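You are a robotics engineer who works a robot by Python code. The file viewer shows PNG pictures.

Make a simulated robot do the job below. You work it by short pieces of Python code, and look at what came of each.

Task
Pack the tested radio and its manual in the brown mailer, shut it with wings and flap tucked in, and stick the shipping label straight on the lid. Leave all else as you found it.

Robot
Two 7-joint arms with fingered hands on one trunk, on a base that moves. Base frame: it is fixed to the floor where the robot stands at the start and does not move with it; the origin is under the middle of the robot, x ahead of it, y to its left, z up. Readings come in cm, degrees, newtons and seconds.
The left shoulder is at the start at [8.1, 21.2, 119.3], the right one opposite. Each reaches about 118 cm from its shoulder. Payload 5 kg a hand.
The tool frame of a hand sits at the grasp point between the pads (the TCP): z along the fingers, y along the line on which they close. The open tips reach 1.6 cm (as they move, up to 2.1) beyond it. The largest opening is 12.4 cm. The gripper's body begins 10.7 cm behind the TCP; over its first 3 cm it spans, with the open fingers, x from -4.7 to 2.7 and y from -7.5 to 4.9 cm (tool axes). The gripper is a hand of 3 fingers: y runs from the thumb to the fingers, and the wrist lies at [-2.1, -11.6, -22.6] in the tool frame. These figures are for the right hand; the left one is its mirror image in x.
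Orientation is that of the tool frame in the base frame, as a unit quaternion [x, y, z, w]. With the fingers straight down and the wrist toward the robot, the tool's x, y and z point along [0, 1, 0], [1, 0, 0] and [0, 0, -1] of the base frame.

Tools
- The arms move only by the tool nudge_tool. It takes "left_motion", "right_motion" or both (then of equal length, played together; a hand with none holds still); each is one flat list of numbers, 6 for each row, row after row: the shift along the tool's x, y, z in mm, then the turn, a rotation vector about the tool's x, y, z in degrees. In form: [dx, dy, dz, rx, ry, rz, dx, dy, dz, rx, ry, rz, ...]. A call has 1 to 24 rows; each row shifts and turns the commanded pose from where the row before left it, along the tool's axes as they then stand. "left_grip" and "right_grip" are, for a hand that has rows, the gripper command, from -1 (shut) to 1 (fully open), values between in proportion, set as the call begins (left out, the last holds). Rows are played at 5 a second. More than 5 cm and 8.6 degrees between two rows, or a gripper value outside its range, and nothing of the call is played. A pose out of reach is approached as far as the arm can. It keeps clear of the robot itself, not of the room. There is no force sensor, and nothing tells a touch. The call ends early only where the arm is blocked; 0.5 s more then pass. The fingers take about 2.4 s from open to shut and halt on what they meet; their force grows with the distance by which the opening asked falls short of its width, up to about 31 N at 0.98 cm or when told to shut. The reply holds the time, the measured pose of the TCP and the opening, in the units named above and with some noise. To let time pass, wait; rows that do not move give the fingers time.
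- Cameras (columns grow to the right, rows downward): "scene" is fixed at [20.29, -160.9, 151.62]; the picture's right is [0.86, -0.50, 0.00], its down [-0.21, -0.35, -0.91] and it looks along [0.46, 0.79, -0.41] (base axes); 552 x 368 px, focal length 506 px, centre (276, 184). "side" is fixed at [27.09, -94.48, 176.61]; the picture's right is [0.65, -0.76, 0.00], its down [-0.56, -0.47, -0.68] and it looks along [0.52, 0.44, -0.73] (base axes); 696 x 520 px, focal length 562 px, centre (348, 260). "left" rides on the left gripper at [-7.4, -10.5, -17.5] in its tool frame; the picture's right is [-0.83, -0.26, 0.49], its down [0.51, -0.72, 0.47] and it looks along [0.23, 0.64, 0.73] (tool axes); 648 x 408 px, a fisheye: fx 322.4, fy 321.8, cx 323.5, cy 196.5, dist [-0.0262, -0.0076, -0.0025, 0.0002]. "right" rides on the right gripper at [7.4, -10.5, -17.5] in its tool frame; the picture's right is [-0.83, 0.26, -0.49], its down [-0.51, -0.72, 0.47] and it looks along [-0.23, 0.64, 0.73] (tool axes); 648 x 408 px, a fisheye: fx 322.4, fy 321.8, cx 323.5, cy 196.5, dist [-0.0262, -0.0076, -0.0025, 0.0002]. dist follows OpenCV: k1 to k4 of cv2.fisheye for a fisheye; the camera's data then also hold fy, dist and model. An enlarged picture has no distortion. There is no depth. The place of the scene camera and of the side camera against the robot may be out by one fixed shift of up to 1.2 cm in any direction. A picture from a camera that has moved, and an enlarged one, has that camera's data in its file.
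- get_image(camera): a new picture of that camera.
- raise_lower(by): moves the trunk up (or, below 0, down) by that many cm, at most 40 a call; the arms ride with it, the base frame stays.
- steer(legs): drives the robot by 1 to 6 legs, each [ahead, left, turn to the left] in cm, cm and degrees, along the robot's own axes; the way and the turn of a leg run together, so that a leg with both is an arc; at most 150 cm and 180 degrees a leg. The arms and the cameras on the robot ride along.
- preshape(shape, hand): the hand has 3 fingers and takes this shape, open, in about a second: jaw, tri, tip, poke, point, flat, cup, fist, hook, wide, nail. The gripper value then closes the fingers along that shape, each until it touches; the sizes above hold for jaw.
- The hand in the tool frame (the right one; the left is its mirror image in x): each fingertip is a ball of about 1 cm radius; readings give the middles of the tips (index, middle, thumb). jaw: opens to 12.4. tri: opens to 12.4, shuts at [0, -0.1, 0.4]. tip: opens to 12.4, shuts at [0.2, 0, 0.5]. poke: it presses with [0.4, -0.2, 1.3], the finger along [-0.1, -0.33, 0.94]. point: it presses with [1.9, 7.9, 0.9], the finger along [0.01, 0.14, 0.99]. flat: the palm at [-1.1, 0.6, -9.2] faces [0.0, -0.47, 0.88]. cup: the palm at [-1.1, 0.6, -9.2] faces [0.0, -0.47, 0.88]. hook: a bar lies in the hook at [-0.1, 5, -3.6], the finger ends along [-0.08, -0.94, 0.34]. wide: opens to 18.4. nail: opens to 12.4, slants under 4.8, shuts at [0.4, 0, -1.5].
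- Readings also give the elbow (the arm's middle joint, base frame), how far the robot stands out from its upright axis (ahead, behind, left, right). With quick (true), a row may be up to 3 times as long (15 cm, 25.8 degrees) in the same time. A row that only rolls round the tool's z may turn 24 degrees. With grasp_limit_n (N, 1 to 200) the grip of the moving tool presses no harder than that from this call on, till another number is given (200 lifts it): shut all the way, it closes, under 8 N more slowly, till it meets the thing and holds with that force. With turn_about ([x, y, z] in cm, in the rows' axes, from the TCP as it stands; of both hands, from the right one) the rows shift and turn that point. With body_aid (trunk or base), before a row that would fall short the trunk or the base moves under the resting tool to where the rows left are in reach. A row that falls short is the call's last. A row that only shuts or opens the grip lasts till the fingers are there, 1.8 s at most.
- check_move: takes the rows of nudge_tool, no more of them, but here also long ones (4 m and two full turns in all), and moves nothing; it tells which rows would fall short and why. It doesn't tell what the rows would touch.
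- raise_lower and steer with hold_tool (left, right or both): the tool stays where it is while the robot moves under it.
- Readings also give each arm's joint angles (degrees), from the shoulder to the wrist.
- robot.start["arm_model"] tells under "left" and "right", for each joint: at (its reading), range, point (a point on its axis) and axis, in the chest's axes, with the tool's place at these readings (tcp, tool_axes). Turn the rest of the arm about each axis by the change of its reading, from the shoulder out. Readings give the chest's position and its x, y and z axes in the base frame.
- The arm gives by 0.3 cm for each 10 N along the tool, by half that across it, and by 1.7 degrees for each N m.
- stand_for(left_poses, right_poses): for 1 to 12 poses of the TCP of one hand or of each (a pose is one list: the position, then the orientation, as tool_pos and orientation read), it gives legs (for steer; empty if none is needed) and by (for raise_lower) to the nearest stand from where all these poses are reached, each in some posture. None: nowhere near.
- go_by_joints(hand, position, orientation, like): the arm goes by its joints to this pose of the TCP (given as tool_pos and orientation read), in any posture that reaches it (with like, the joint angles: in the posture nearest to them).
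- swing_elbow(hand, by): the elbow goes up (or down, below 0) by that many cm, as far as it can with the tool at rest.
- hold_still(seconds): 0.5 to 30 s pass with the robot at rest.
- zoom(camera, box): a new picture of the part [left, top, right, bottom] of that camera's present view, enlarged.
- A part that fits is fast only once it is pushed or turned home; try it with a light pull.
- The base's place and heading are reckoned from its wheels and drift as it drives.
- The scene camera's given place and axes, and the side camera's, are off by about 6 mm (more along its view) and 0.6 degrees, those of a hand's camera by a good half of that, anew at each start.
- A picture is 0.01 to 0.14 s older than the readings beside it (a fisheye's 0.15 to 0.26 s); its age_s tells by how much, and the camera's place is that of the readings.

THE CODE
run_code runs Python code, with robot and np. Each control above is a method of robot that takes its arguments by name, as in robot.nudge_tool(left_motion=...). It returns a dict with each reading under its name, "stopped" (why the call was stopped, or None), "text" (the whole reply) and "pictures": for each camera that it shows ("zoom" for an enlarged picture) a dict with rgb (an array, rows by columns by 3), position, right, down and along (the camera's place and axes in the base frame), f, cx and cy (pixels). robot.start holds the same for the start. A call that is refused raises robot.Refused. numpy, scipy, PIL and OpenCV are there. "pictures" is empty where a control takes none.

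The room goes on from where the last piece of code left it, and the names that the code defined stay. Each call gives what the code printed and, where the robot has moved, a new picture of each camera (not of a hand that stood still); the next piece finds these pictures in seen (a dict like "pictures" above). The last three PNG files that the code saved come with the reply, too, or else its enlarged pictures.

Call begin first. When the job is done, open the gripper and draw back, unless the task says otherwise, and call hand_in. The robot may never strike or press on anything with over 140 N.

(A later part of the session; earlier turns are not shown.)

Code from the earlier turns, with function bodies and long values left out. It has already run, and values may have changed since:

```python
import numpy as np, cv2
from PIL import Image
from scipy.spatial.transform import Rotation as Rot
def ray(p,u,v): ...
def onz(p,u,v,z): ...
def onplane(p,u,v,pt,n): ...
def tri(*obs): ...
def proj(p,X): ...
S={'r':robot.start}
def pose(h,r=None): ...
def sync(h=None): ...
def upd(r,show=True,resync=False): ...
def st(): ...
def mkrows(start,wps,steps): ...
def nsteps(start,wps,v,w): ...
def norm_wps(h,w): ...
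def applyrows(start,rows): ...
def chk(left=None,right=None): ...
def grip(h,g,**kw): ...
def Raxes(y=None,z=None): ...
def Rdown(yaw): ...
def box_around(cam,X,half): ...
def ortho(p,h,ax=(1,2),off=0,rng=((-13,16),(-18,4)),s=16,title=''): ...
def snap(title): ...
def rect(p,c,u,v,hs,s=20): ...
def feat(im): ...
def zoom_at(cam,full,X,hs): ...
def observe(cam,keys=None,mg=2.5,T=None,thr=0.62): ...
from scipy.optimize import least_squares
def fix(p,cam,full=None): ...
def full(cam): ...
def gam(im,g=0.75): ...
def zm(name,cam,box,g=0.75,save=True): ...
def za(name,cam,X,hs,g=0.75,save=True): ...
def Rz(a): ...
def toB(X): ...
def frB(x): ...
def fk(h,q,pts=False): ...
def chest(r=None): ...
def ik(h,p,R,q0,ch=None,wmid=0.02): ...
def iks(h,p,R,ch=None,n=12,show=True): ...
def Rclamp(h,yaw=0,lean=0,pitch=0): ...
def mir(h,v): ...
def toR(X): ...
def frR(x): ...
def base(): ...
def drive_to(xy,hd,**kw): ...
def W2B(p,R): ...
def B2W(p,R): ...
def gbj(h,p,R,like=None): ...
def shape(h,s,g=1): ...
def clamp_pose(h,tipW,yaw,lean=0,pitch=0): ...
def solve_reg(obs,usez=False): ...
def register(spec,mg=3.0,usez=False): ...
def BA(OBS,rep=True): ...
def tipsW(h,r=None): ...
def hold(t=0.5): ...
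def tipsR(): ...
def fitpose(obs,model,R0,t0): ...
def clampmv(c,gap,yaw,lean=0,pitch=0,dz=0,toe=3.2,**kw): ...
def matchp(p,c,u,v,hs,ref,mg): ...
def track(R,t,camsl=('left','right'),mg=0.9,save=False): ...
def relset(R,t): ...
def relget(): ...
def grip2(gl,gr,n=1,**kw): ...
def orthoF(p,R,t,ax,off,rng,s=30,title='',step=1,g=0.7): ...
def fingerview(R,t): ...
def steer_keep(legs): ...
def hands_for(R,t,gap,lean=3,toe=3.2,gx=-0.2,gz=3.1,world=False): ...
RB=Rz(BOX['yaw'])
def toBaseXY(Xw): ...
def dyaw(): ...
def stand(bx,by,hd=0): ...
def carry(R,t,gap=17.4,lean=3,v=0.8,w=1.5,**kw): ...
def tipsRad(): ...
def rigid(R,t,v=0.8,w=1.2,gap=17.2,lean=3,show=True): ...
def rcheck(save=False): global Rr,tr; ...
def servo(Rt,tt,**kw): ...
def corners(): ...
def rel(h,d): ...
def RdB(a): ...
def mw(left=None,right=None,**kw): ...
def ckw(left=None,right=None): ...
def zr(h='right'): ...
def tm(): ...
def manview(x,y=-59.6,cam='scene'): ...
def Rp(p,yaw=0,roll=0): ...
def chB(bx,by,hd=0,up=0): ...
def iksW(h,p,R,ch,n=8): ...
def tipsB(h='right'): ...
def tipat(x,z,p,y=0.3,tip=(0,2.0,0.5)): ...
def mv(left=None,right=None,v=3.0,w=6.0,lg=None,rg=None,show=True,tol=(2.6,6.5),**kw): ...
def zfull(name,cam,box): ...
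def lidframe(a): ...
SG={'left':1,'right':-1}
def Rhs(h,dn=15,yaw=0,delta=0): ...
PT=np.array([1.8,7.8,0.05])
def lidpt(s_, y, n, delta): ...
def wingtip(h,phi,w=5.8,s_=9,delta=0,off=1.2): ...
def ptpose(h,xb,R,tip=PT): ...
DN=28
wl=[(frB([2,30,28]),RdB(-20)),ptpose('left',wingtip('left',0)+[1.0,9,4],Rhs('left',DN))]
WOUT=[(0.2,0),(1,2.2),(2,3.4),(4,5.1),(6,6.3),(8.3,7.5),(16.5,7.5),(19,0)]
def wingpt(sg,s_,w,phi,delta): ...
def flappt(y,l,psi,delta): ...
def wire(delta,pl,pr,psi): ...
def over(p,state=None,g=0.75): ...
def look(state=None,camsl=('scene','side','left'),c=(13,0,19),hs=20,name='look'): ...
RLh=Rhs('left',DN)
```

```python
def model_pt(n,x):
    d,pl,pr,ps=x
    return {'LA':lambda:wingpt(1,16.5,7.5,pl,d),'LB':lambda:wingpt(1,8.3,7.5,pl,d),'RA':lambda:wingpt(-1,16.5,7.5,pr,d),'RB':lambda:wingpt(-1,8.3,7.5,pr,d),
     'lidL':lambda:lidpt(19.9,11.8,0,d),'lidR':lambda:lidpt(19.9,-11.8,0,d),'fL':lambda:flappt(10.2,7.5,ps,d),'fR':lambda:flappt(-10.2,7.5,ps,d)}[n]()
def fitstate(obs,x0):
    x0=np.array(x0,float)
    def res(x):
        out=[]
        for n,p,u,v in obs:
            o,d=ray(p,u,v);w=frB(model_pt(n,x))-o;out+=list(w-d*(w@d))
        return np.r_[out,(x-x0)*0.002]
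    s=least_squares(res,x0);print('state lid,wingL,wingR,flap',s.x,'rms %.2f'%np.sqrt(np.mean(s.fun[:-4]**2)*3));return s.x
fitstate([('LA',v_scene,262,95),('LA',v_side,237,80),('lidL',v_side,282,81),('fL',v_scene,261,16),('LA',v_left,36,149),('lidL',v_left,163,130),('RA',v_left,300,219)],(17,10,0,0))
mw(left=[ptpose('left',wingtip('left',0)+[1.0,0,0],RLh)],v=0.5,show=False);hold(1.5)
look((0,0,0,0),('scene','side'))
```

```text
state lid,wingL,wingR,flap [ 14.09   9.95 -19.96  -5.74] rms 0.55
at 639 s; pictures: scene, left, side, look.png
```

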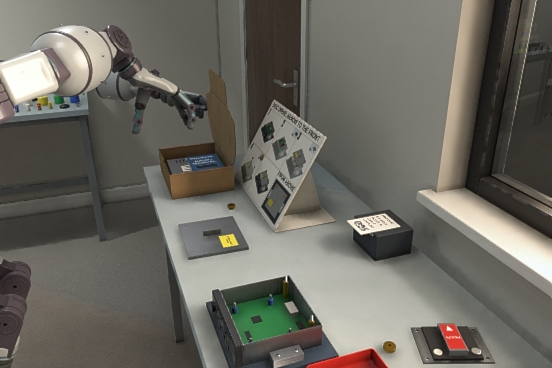

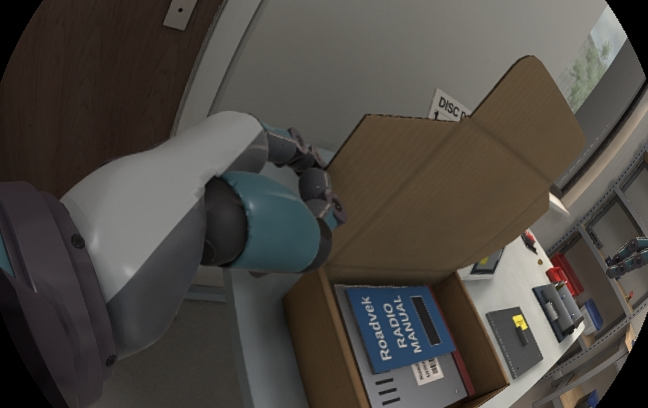

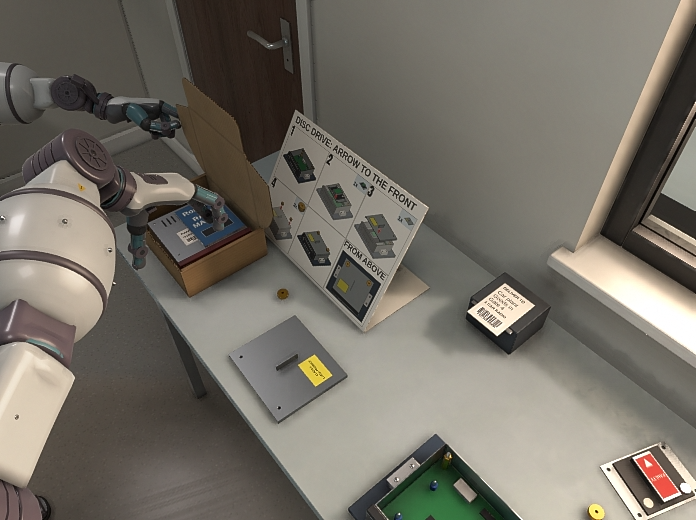

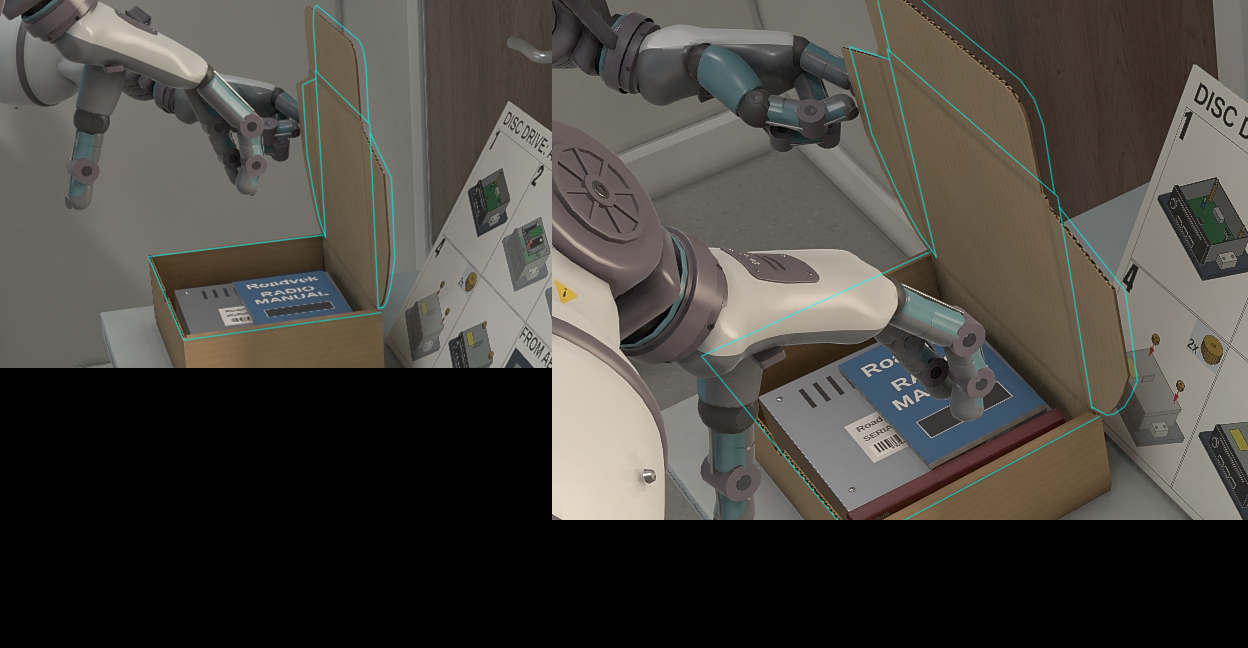

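```python
S['r']=robot.preshape(shape='point',hand='right')
RRs=Rhs('right',DN,yaw=45)
wr=[ptpose('right',[8,-12,27],RRs),ptpose('right',[17.5,-4,25.3],RRs)]
ckw(right=wr);iks('right',*W2B(*wr[1]),n=8)
mw(right=wr,v=1.5,w=4);print(tipsB('right'))
mw(right=ptpose('right',[19.0,-4,25.3],RRs),v=0.4,show=False);print(tipsB('right'))
look((0,0,0,0))
```

```text
every row is in reach
right fingertips at the last pose, as now bent (base frame): [[83.1, -13.3, 105.4], [72.2, -10.8, 105.8], [78.8, -12.0, 107.7]]
   right [ 62  13 -31 125  -5 -85 103] margin 19 elbow [ 31.07 -30.37  80.71]
   right [ 146   30 -128  125   20  -71 -170] margin 2 elbow [ 40.55 -45.53 135.52]
   right [ 121   40  -99  125 -164   78  -14] margin 0 elbow [ 39.07 -51.33 118.67]
   right [  51  -18  -11  125  164   78 -112] margin 0 elbow [27.24 -5.32 77.78]
L [84.58  8.69 96.11] err [ 0.15 -0.22  0.18] [ 0.16 -0.12  0.2 ] w 11.89 elb [ 43.67  60.67 107.73] q [ 91  62 -69  99 110 -24  35]
R [ 77.8   -7.78 103.84] err [-0.15  0.01 -0.09] [ 0.09  0.04 -0.16] w 11.89 elb [ 37.74 -50.82 109.42] q [105  40 -82 125  12 -82 153]
 t 649.4 base [1.77, 5.84, -10.6] chest [7.95, 4.39, 120.26]
[[17.25 -3.95 25.35]
 [ 5.88 -3.34 25.7 ]
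 [12.58 -3.04 27.25]]
[[18.94 -3.96 25.38]
 [ 7.58 -3.36 25.74]
 [14.28 -3.05 27.28]]
at 651 s; pictures: scene, right, side, look.png
```

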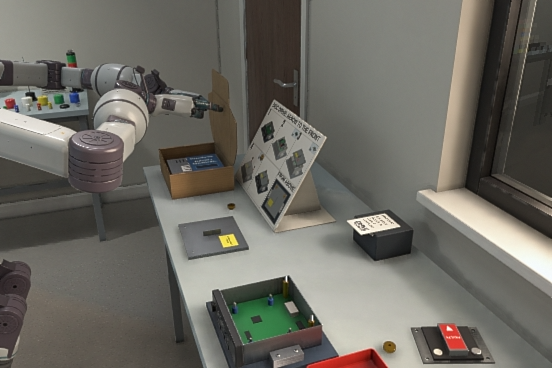

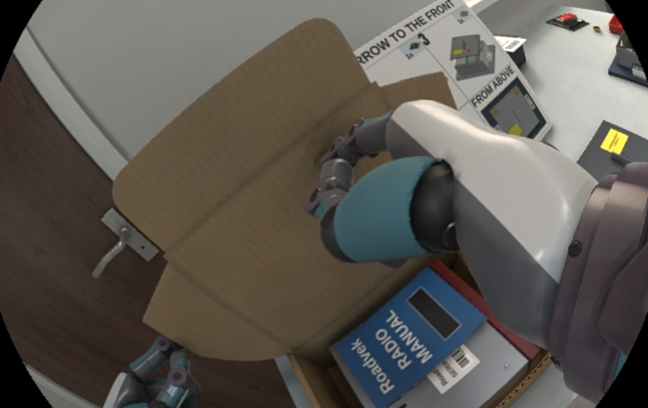

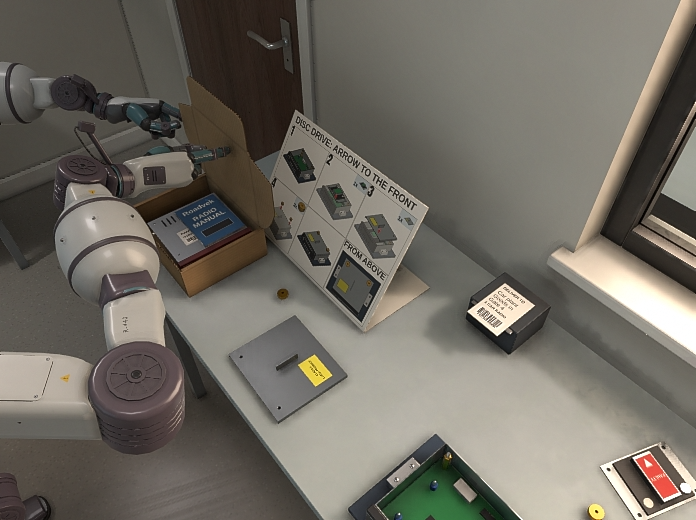

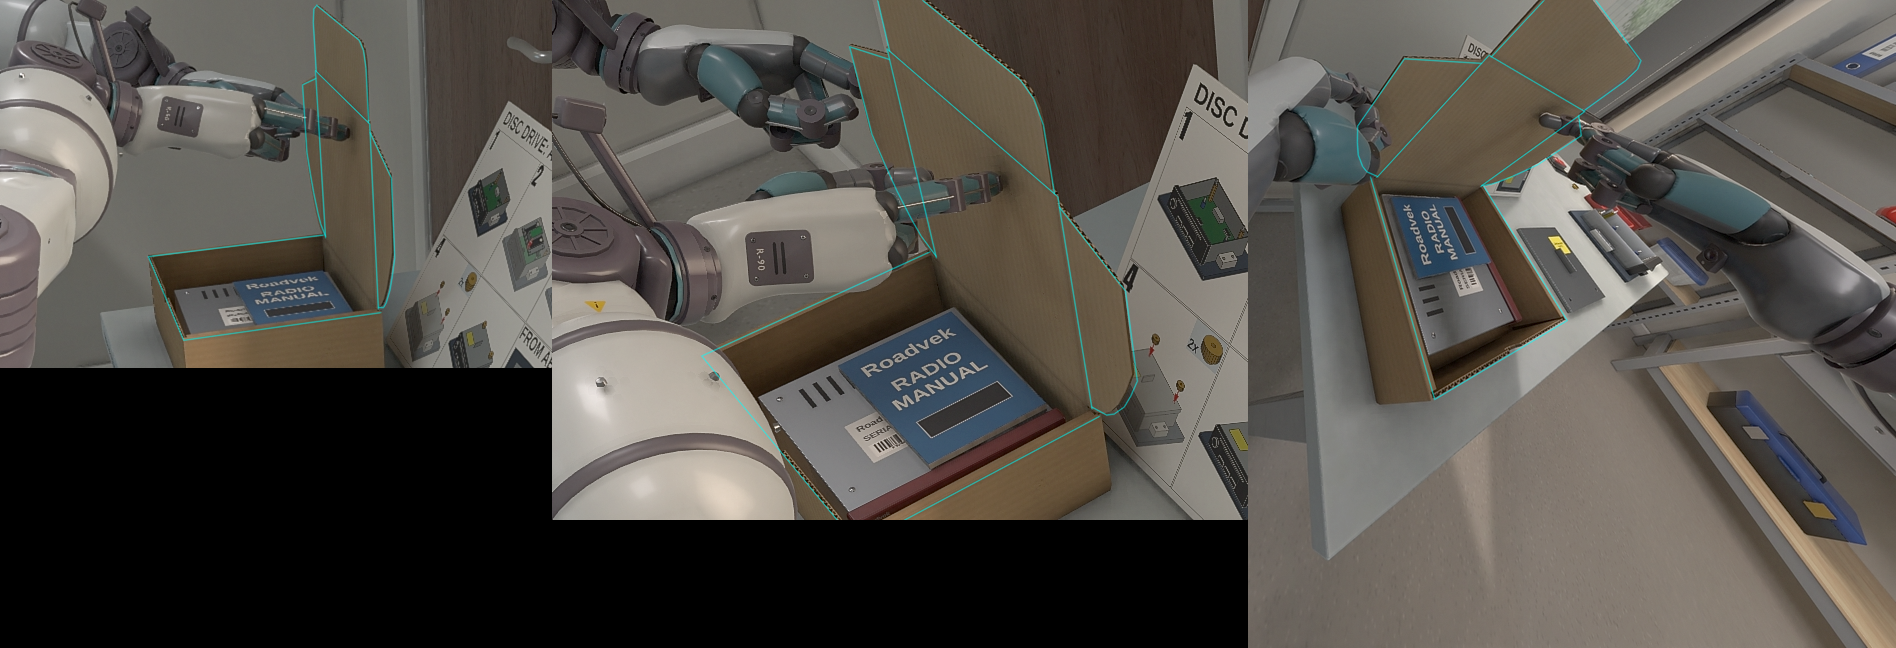

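```python
mw(left=[ptpose('left',wingtip('left',f),RLh) for f in range(0,56,11)],v=0.5)
look((0,55,0,0),('side','right'),name='look1')
mw(left=[ptpose('left',wingtip('left',f,w=5.5),RLh) for f in range(65,106,10)],v=0.5)
look((0,105,0,0),('side','right'),name='look2')
```

```text
L [78.33  8.56 96.2 ] err [ 0.33 -0.02  0.27] [ 0.15 -0.17  0.42] w 11.89 elb [ 40.52  63.49 109.27] q [ 91  68 -72 110 100 -19  47]
R [ 79.45  -8.1  103.9 ] err [ 0.02 -0.04 -0.03] [ 0.06  0.13 -0.14] w 0.01 elb [ 37.94 -51.02 109.54] q [106  39 -82 123  13 -80 153]
 t 654.5 base [1.77, 5.84, -10.6] chest [8.09, 4.45, 120.11]
L [75.77  4.46 96.01] err [0.13 0.09 0.08] [-0.14 -0.22  0.46] w 11.89 elb [ 42.02  62.48 109.79] q [ 94  66 -76 114  80 -16  68]
R [ 79.47  -8.11 103.91] err [ 0.04 -0.05 -0.02] [ 0.06  0.13 -0.14] w 11.87 elb [ 37.84 -51.18 109.7 ] q [106  39 -82 123  13 -80 153]
 t 657.0 base [1.77, 5.84, -10.6] chest [8.08, 4.46, 120.12]
at 657 s; pictures: scene, left, side, look1.png, look2.png
```

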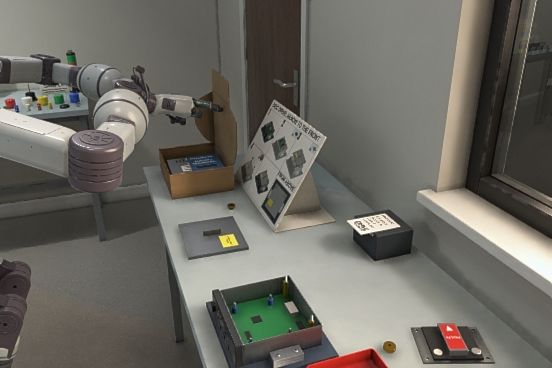

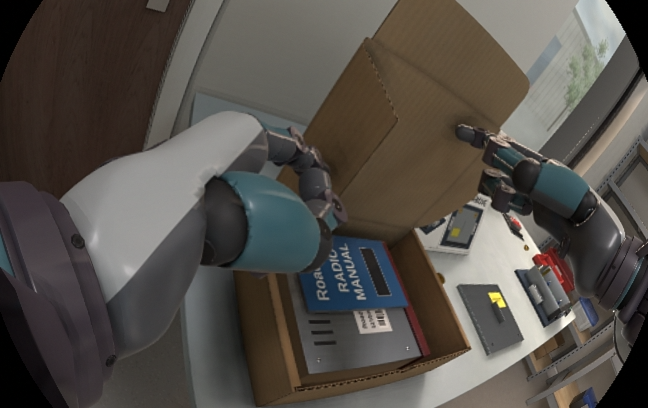

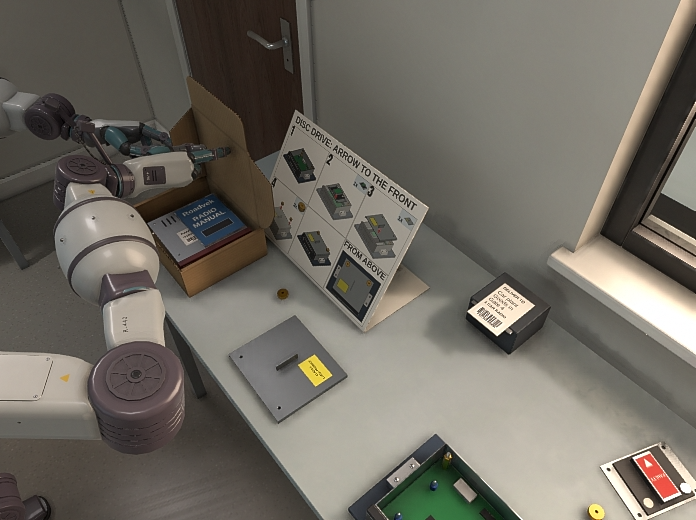

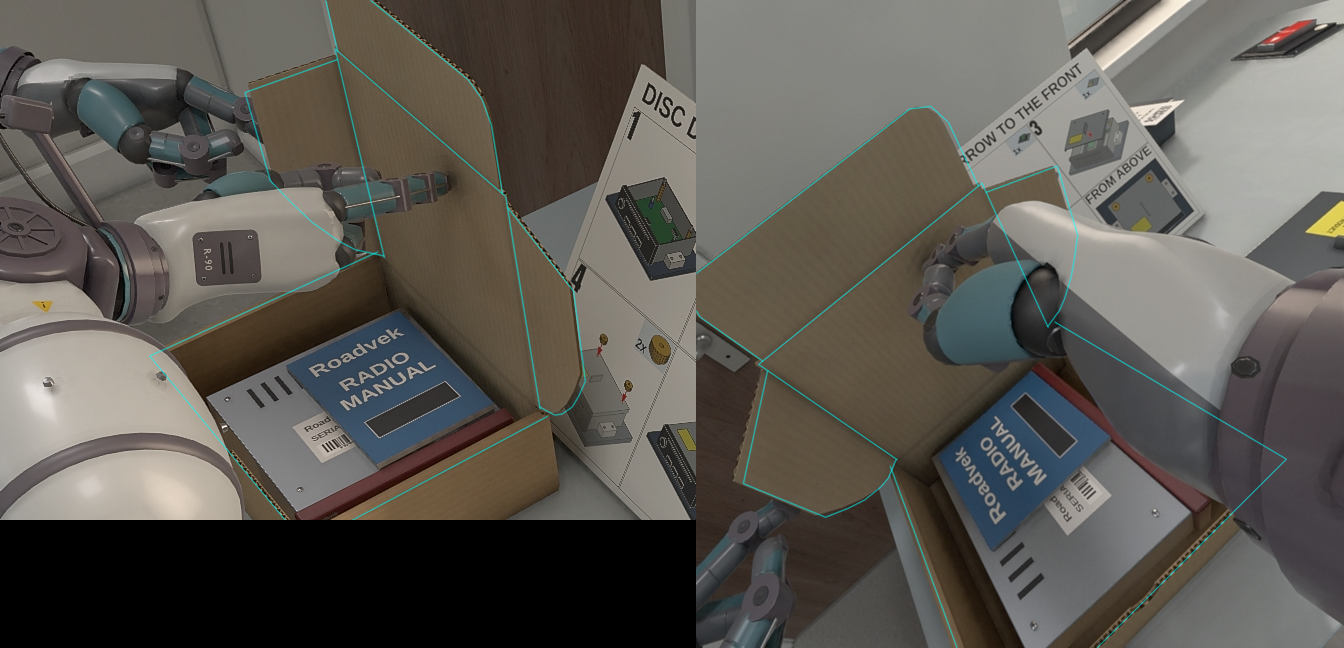

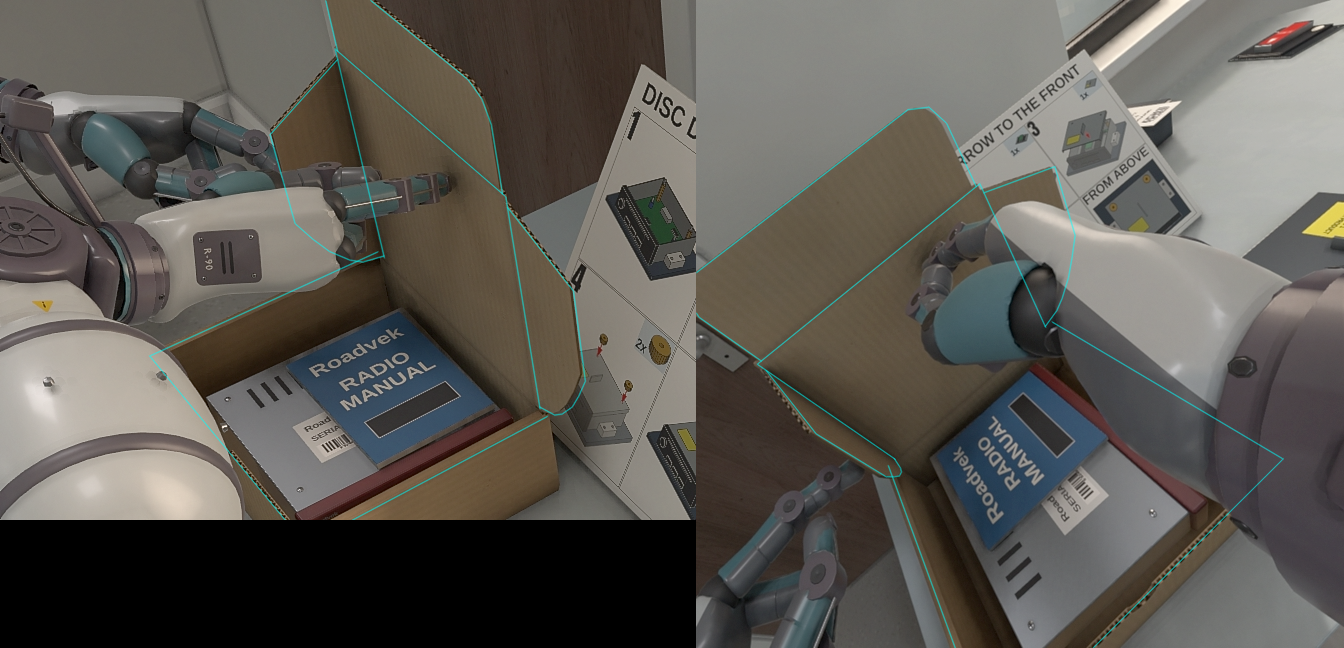

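```python
mw(left=[ptpose('left',wingtip('left',f,w=5.5,off=o),RLh) for f,o in ((90,1.3),(70,1.5),(50,1.8),(35,2.2))],v=0.5,show=False);hold(2)
look((0,75,0,0),('side','right'),name='look1')
```

```text
at 663 s; pictures: scene, right, left, side, look1.png
```

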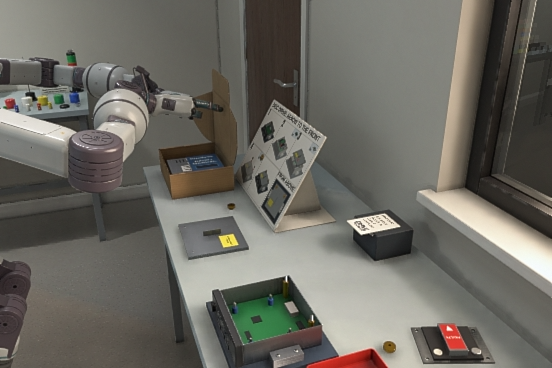

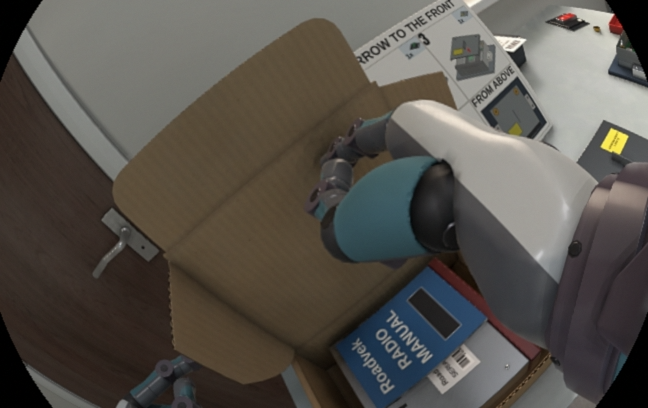

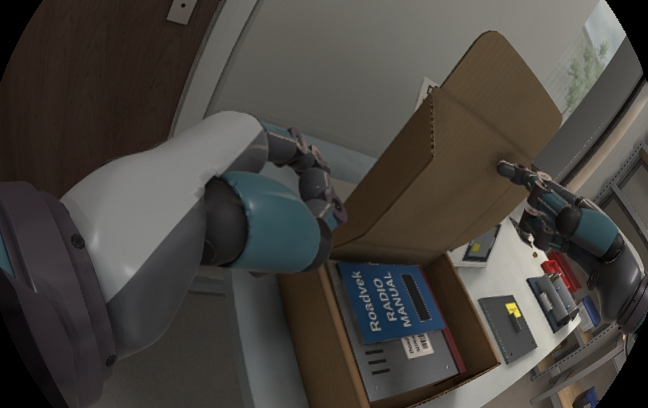

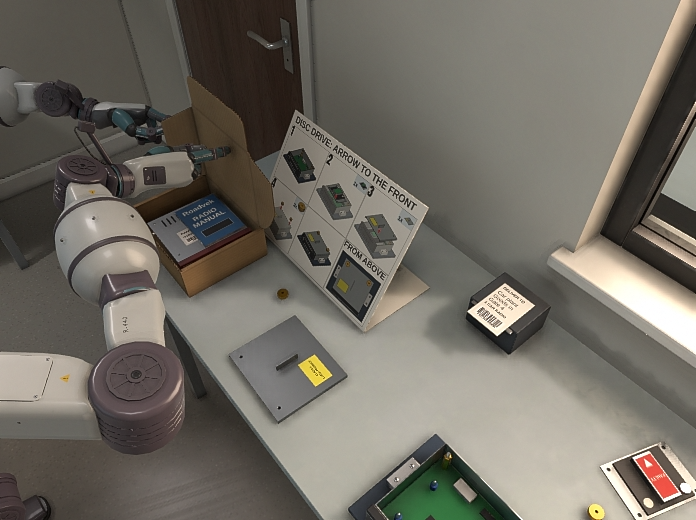

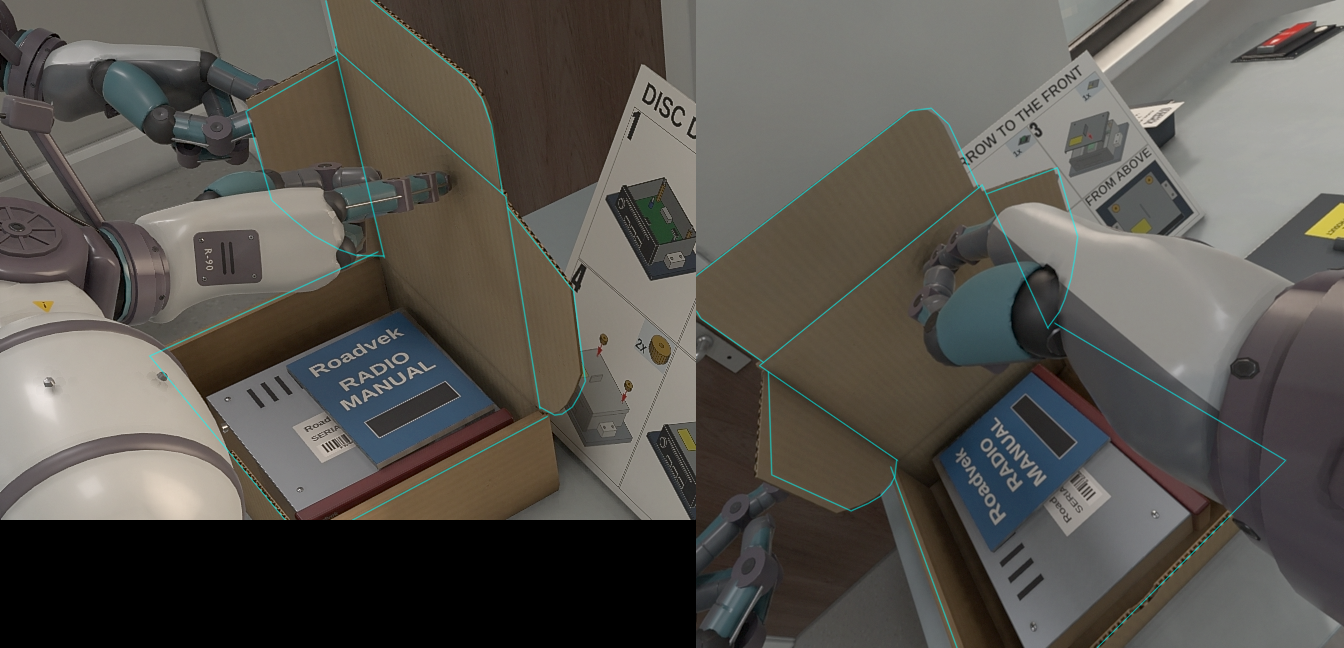

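```python
def elbow(h,by):
    r=robot.swing_elbow(hand=h,by=by);S['r']=r;sync(h);print(h,np.round(r[h+'_joint angles']),r[h+'_elbow'],r['stopped'])
elbow('left',-12)
def foldwing(h,f0,f1,R,w=5.3,hold_s=1.0,delta=0):
    mw(**{h:[ptpose(h,wingtip(h,f,w=w,delta=delta),R) for f in np.arange(f0,f1+0.1,(f1-f0)/np.ceil((f1-f0)/12))]},v=0.5,show=False);hold(hold_s)
def unfold(h,f1,R,w=5.3,to=60,delta=0):
    mw(**{h:[ptpose(h,wingtip(h,f,w=w,off=1.2+(f1-f)*0.015,delta=delta),R) for f in np.linspace(f1,to,6)[1:]]},v=0.5,show=False);hold(2)
foldwing('left',50,135,RLh)
look((0,135,0,0),('side','right'),name='look1')
unfold('left',135,RLh)
look((0,97,0,0),('side','right'),name='look2');st()
```

```text
left [ 66.  56. -35. 105.  91. -37.  44.] [39.01, 59.31, 97.61] None
L [78.75  8.72 95.78] err [ 0.06 -0.1  -0.15] [-0.06 -0.13 -0.16] w 11.9 elb [38.19 60.26 97.86] q [ 64  58 -35 109  89 -36  47]
R [ 79.47  -8.13 103.89] err [ 0.04 -0.07 -0.04] [ 0.    0.11 -0.04] w 0.0 elb [ 37.84 -51.18 109.7 ] q [106  39 -82 122  13 -80 153]
 t 678.7 base [1.77, 5.84, -10.6] chest [8.04, 4.46, 120.15]
at 679 s; pictures: scene, left, side, look1.png, look2.png
```

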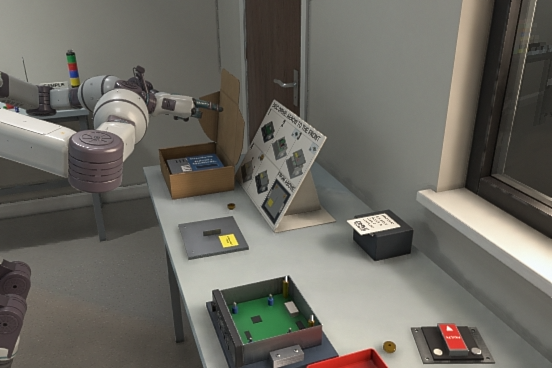

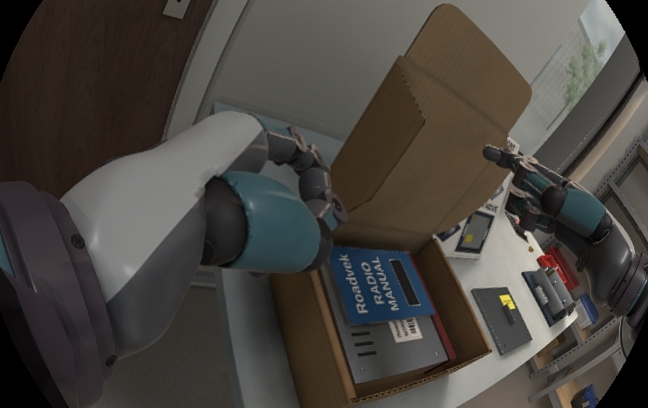

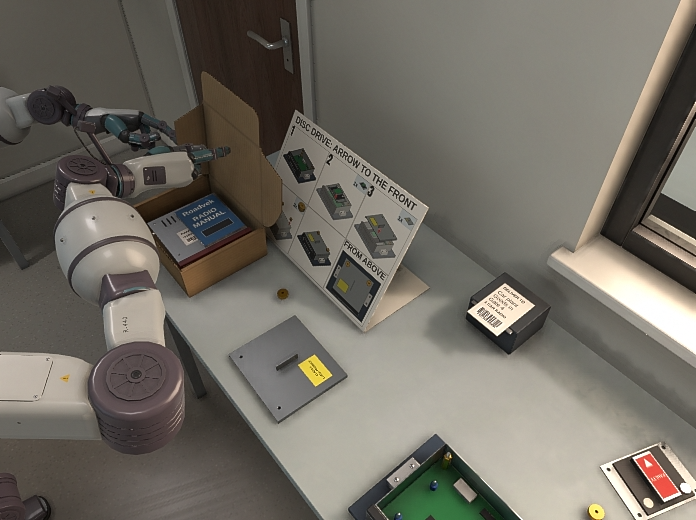

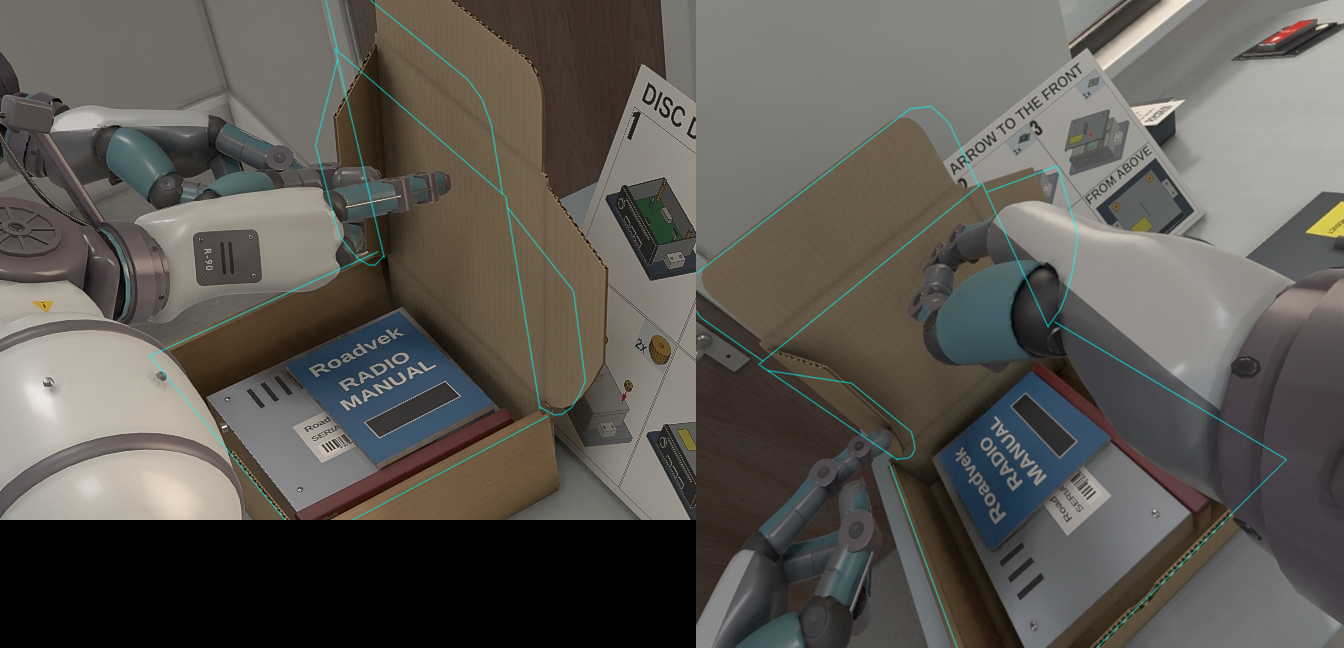

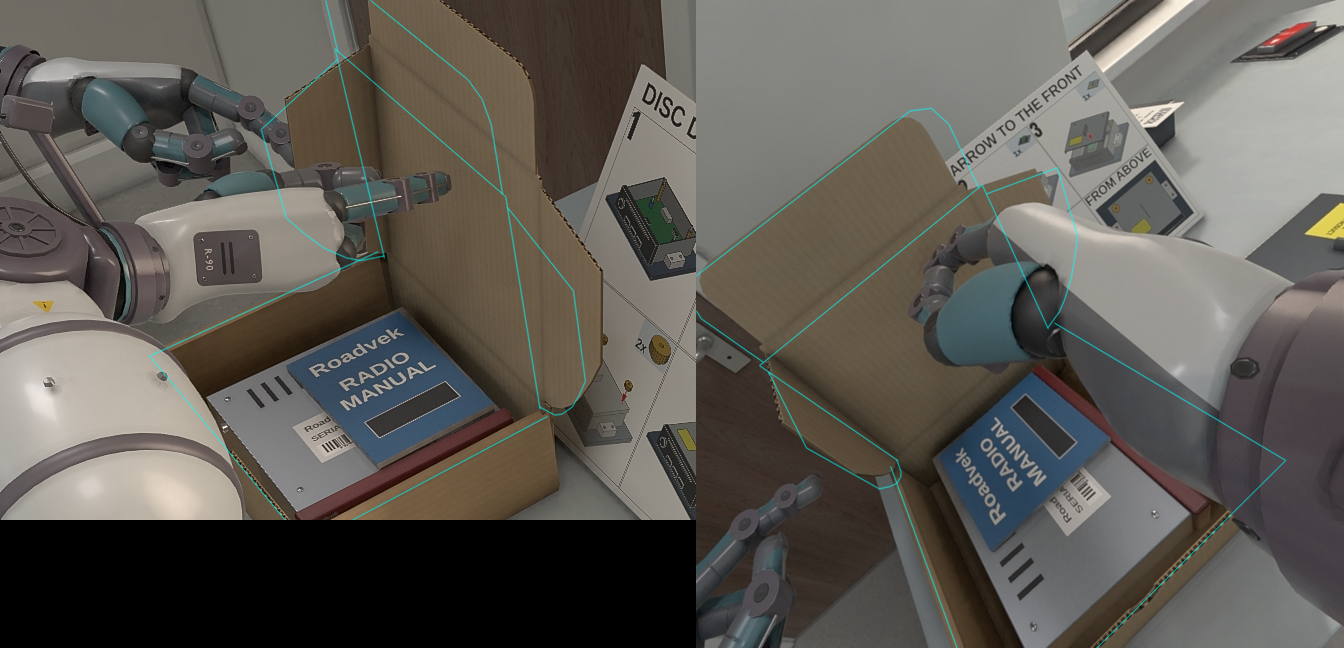

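```python
x=fitstate([('lidL',v_side,372,36),('LA',v_side,286,99),('lidR',v_side,538,177),('RA',v_side,602,268),('LA',v_right,80,419),('lidL',v_right,63,345)],(-9,90,0,0))
look(x,('side','right','left'),name='look1')
```

```text
state lid,wingL,wingR,flap [-9.23 88.84  0.54  0.  ] rms 0.43
at 679 s; pictures: look1.png
```

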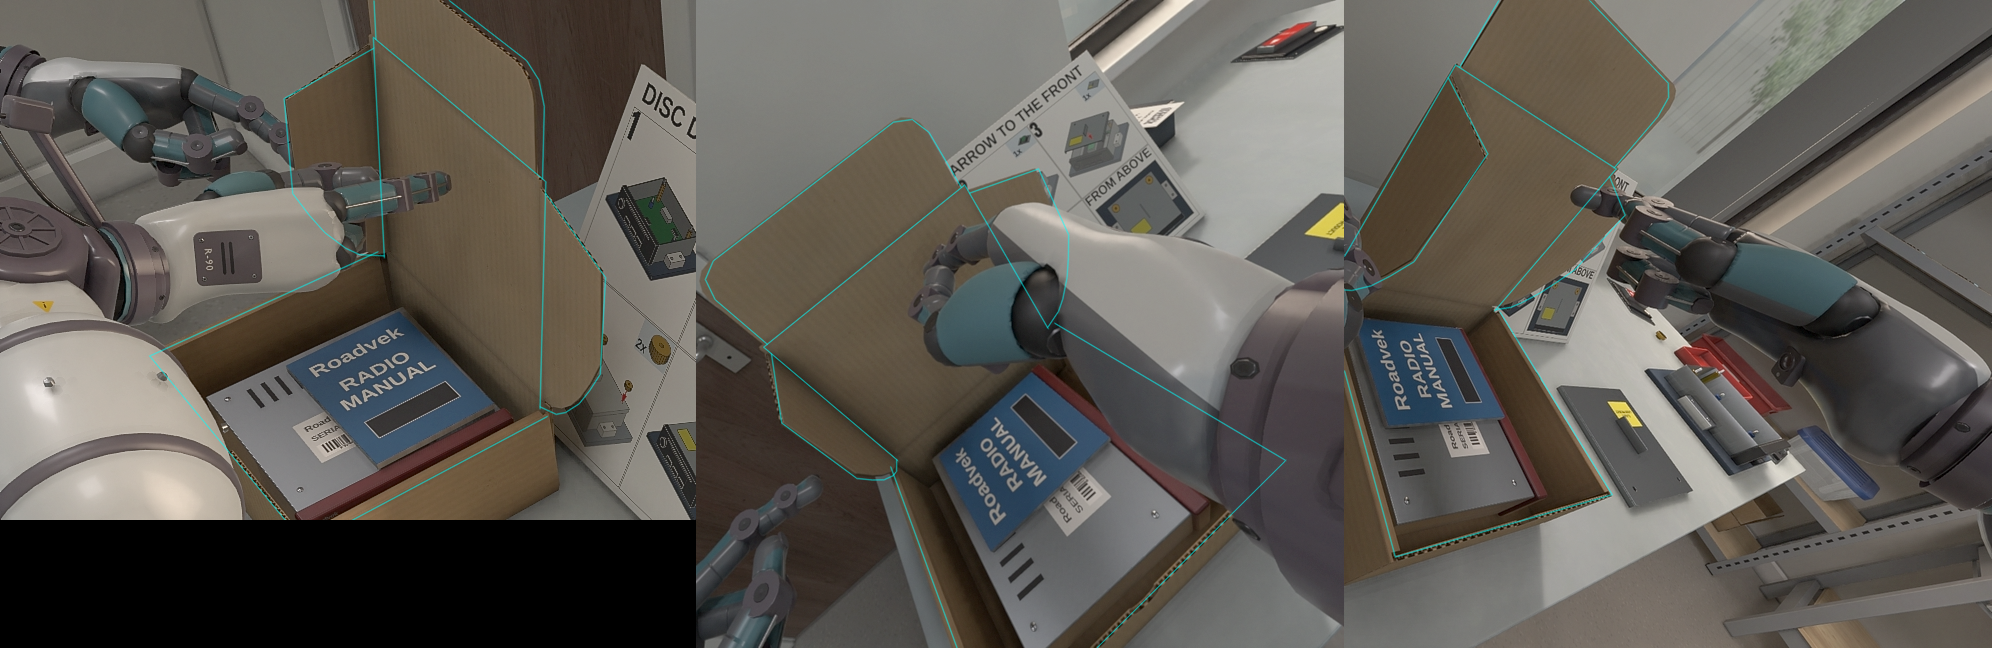

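```python
def foldwing(h,f0,f1,R,w=5.0,hold_s=1.0,delta=0,s_=7.5):
    mw(**{h:[ptpose(h,wingtip(h,f,w=w,delta=delta,s_=s_),R) for f in np.linspace(f0,f1,int(np.ceil((f1-f0)/12))+1)]},v=0.5,show=False);hold(hold_s)
def unfold(h,f1,R,w=5.0,to=65,delta=0,s_=7.5):
    mw(**{h:[ptpose(h,wingtip(h,f,w=w,off=1.2+(f1-f)*0.015,delta=delta,s_=s_),R) for f in np.linspace(f1,to,6)[1:]]},v=0.5,show=False);hold(2)
foldwing('left',70,138,RLh,delta=-11)
look((-11,138,0,0),('side','right'),name='look1')
unfold('left',138,RLh,delta=-11)
look((-11,98,0,0),('side','right','left'),name='look2');st()
```

```text
L [79.67  8.09 94.88] err [-0.28 -0.02 -0.1 ] [ 0.01 -0.06 -0.21] w 11.9 elb [38.66 59.56 96.81] q [ 64  56 -35 107  89 -36  46]
R [ 79.47  -8.13 103.89] err [ 0.04 -0.07 -0.04] [ 0.18  0.07 -0.1 ] w 0.0 elb [ 37.84 -51.18 109.7 ] q [106  39 -82 122  13 -80 153]
 t 690.9 base [1.77, 5.84, -10.6] chest [8.03, 4.46, 120.22]
at 691 s; pictures: scene, left, side, look1.png, look2.png
```

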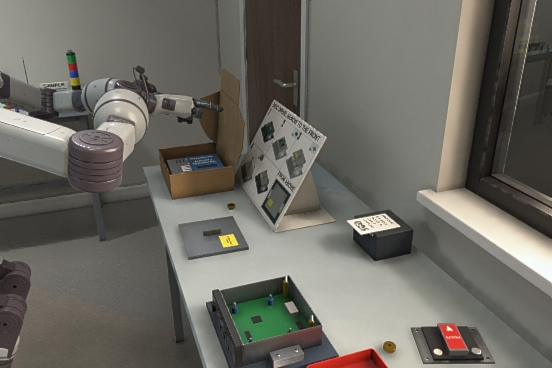

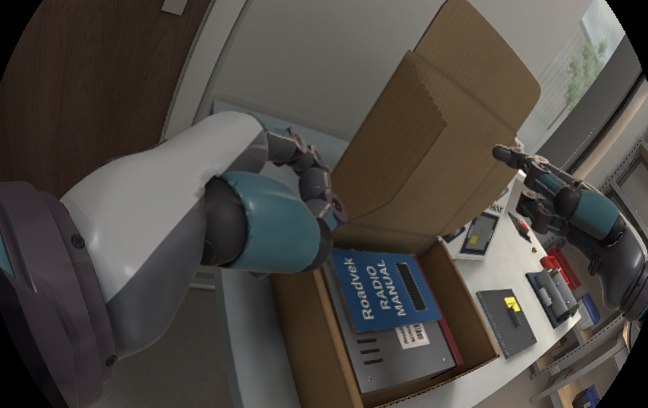

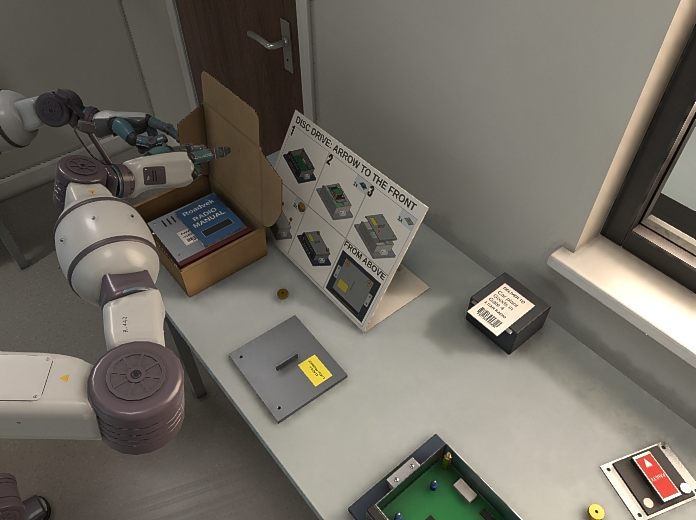

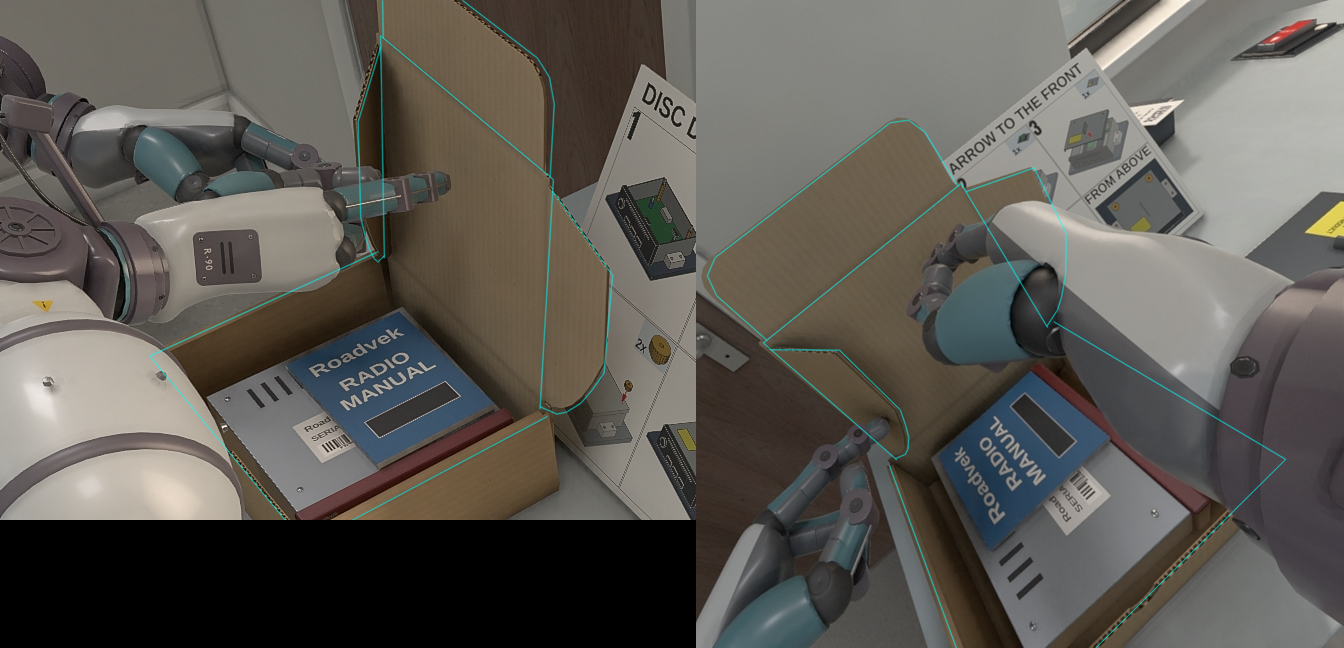

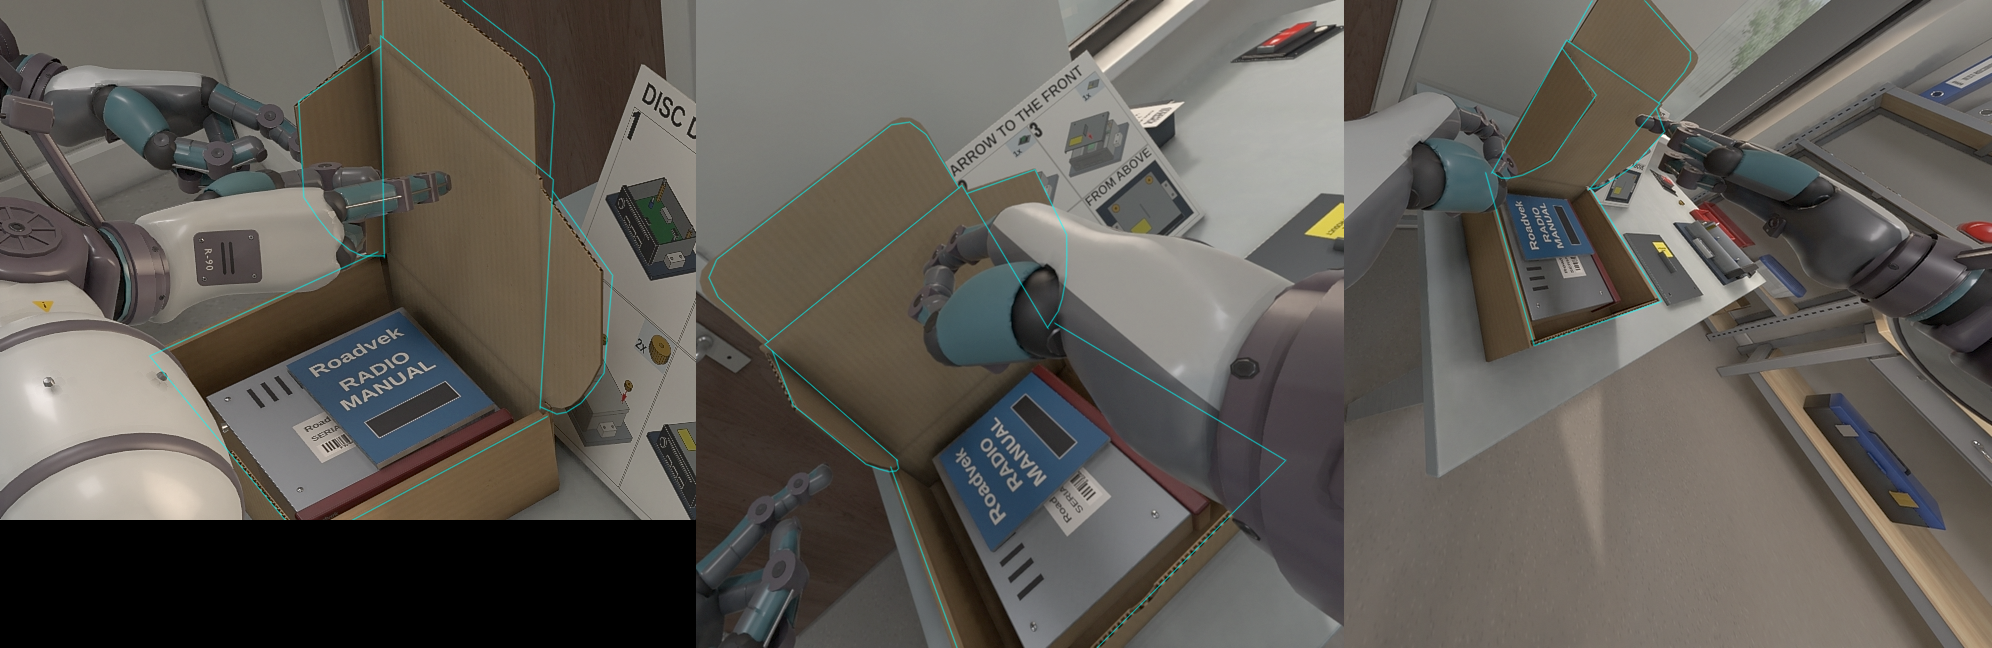

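```python
def flaptip(y,l,psi,delta,off=1.2):
    f=np.radians(psi);return lidpt(19.9+l*np.cos(f)+off*np.sin(f),y,-l*np.sin(f)+off*np.cos(f),delta)
RLf=Rhs('left',DN,yaw=-15)
wl=[ptpose('left',[19,21,19],RLh),ptpose('left',flaptip(17,5,0,-9,2.2),RLf),ptpose('left',flaptip(9.7,5,0,-9,2.0),RLf)]
wl2=[ptpose('left',flaptip(9.7,5,f,0),RLf) for f in (0,50,100)]
ckw(left=wl+wl2)
mw(right=[ptpose('right',[19.0,-4,18.0],RRs)],v=1.0)
mw(left=wl,v=1.2,w=3)
print(tipsB('left'))
look((-9,100,0,0),('scene','side','left'),c=(16,2,26),hs=17,name='look1')
```

```text
every row is in reach
left fingertips at the last pose, as now bent (base frame): [[83.2, 0.1, 108.7], [78.6, 10.7, 109.1], [80.6, 4.2, 110.6]]
L [79.67  8.08 94.87] err [-0.28 -0.03 -0.11] [ 0.02  0.07 -0.29] w 11.9 elb [38.85 58.87 96.79] q [ 64  56 -35 107  89 -36  46]
R [79.4  -7.94 96.58] err [-0.03  0.12 -0.05] [ 0.18  0.07 -0.1 ] w 0.0 elb [ 36.6  -50.35 104.14] q [ 98  39 -82 120   5 -77 154]
 t 692.9 base [1.77, 5.84, -10.6] chest [8.13, 4.29, 120.07]
L [ 87.13   2.11 111.23] err [-0.33 -0.23  0.02] [ 0.11  0.11 -0.19] w 11.9 elb [ 52.15  48.23 102.  ] q [ 89  42 -37  86 102 -61  34]
R [79.4  -7.97 96.6 ] err [-0.03  0.09 -0.03] [ 0.09  0.04 -0.16] w 0.0 elb [ 36.68 -50.41 104.49] q [ 98  39 -82 120   5 -77 154]
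 t 698.8 base [1.77, 5.84, -10.6] chest [8.05, 4.42, 120.14]
[[25.98  9.37 32.57]
 [19.5  19.   33.01]
 [22.6  13.01 34.53]]
at 699 s; pictures: scene, right, left, side, look1.png
```

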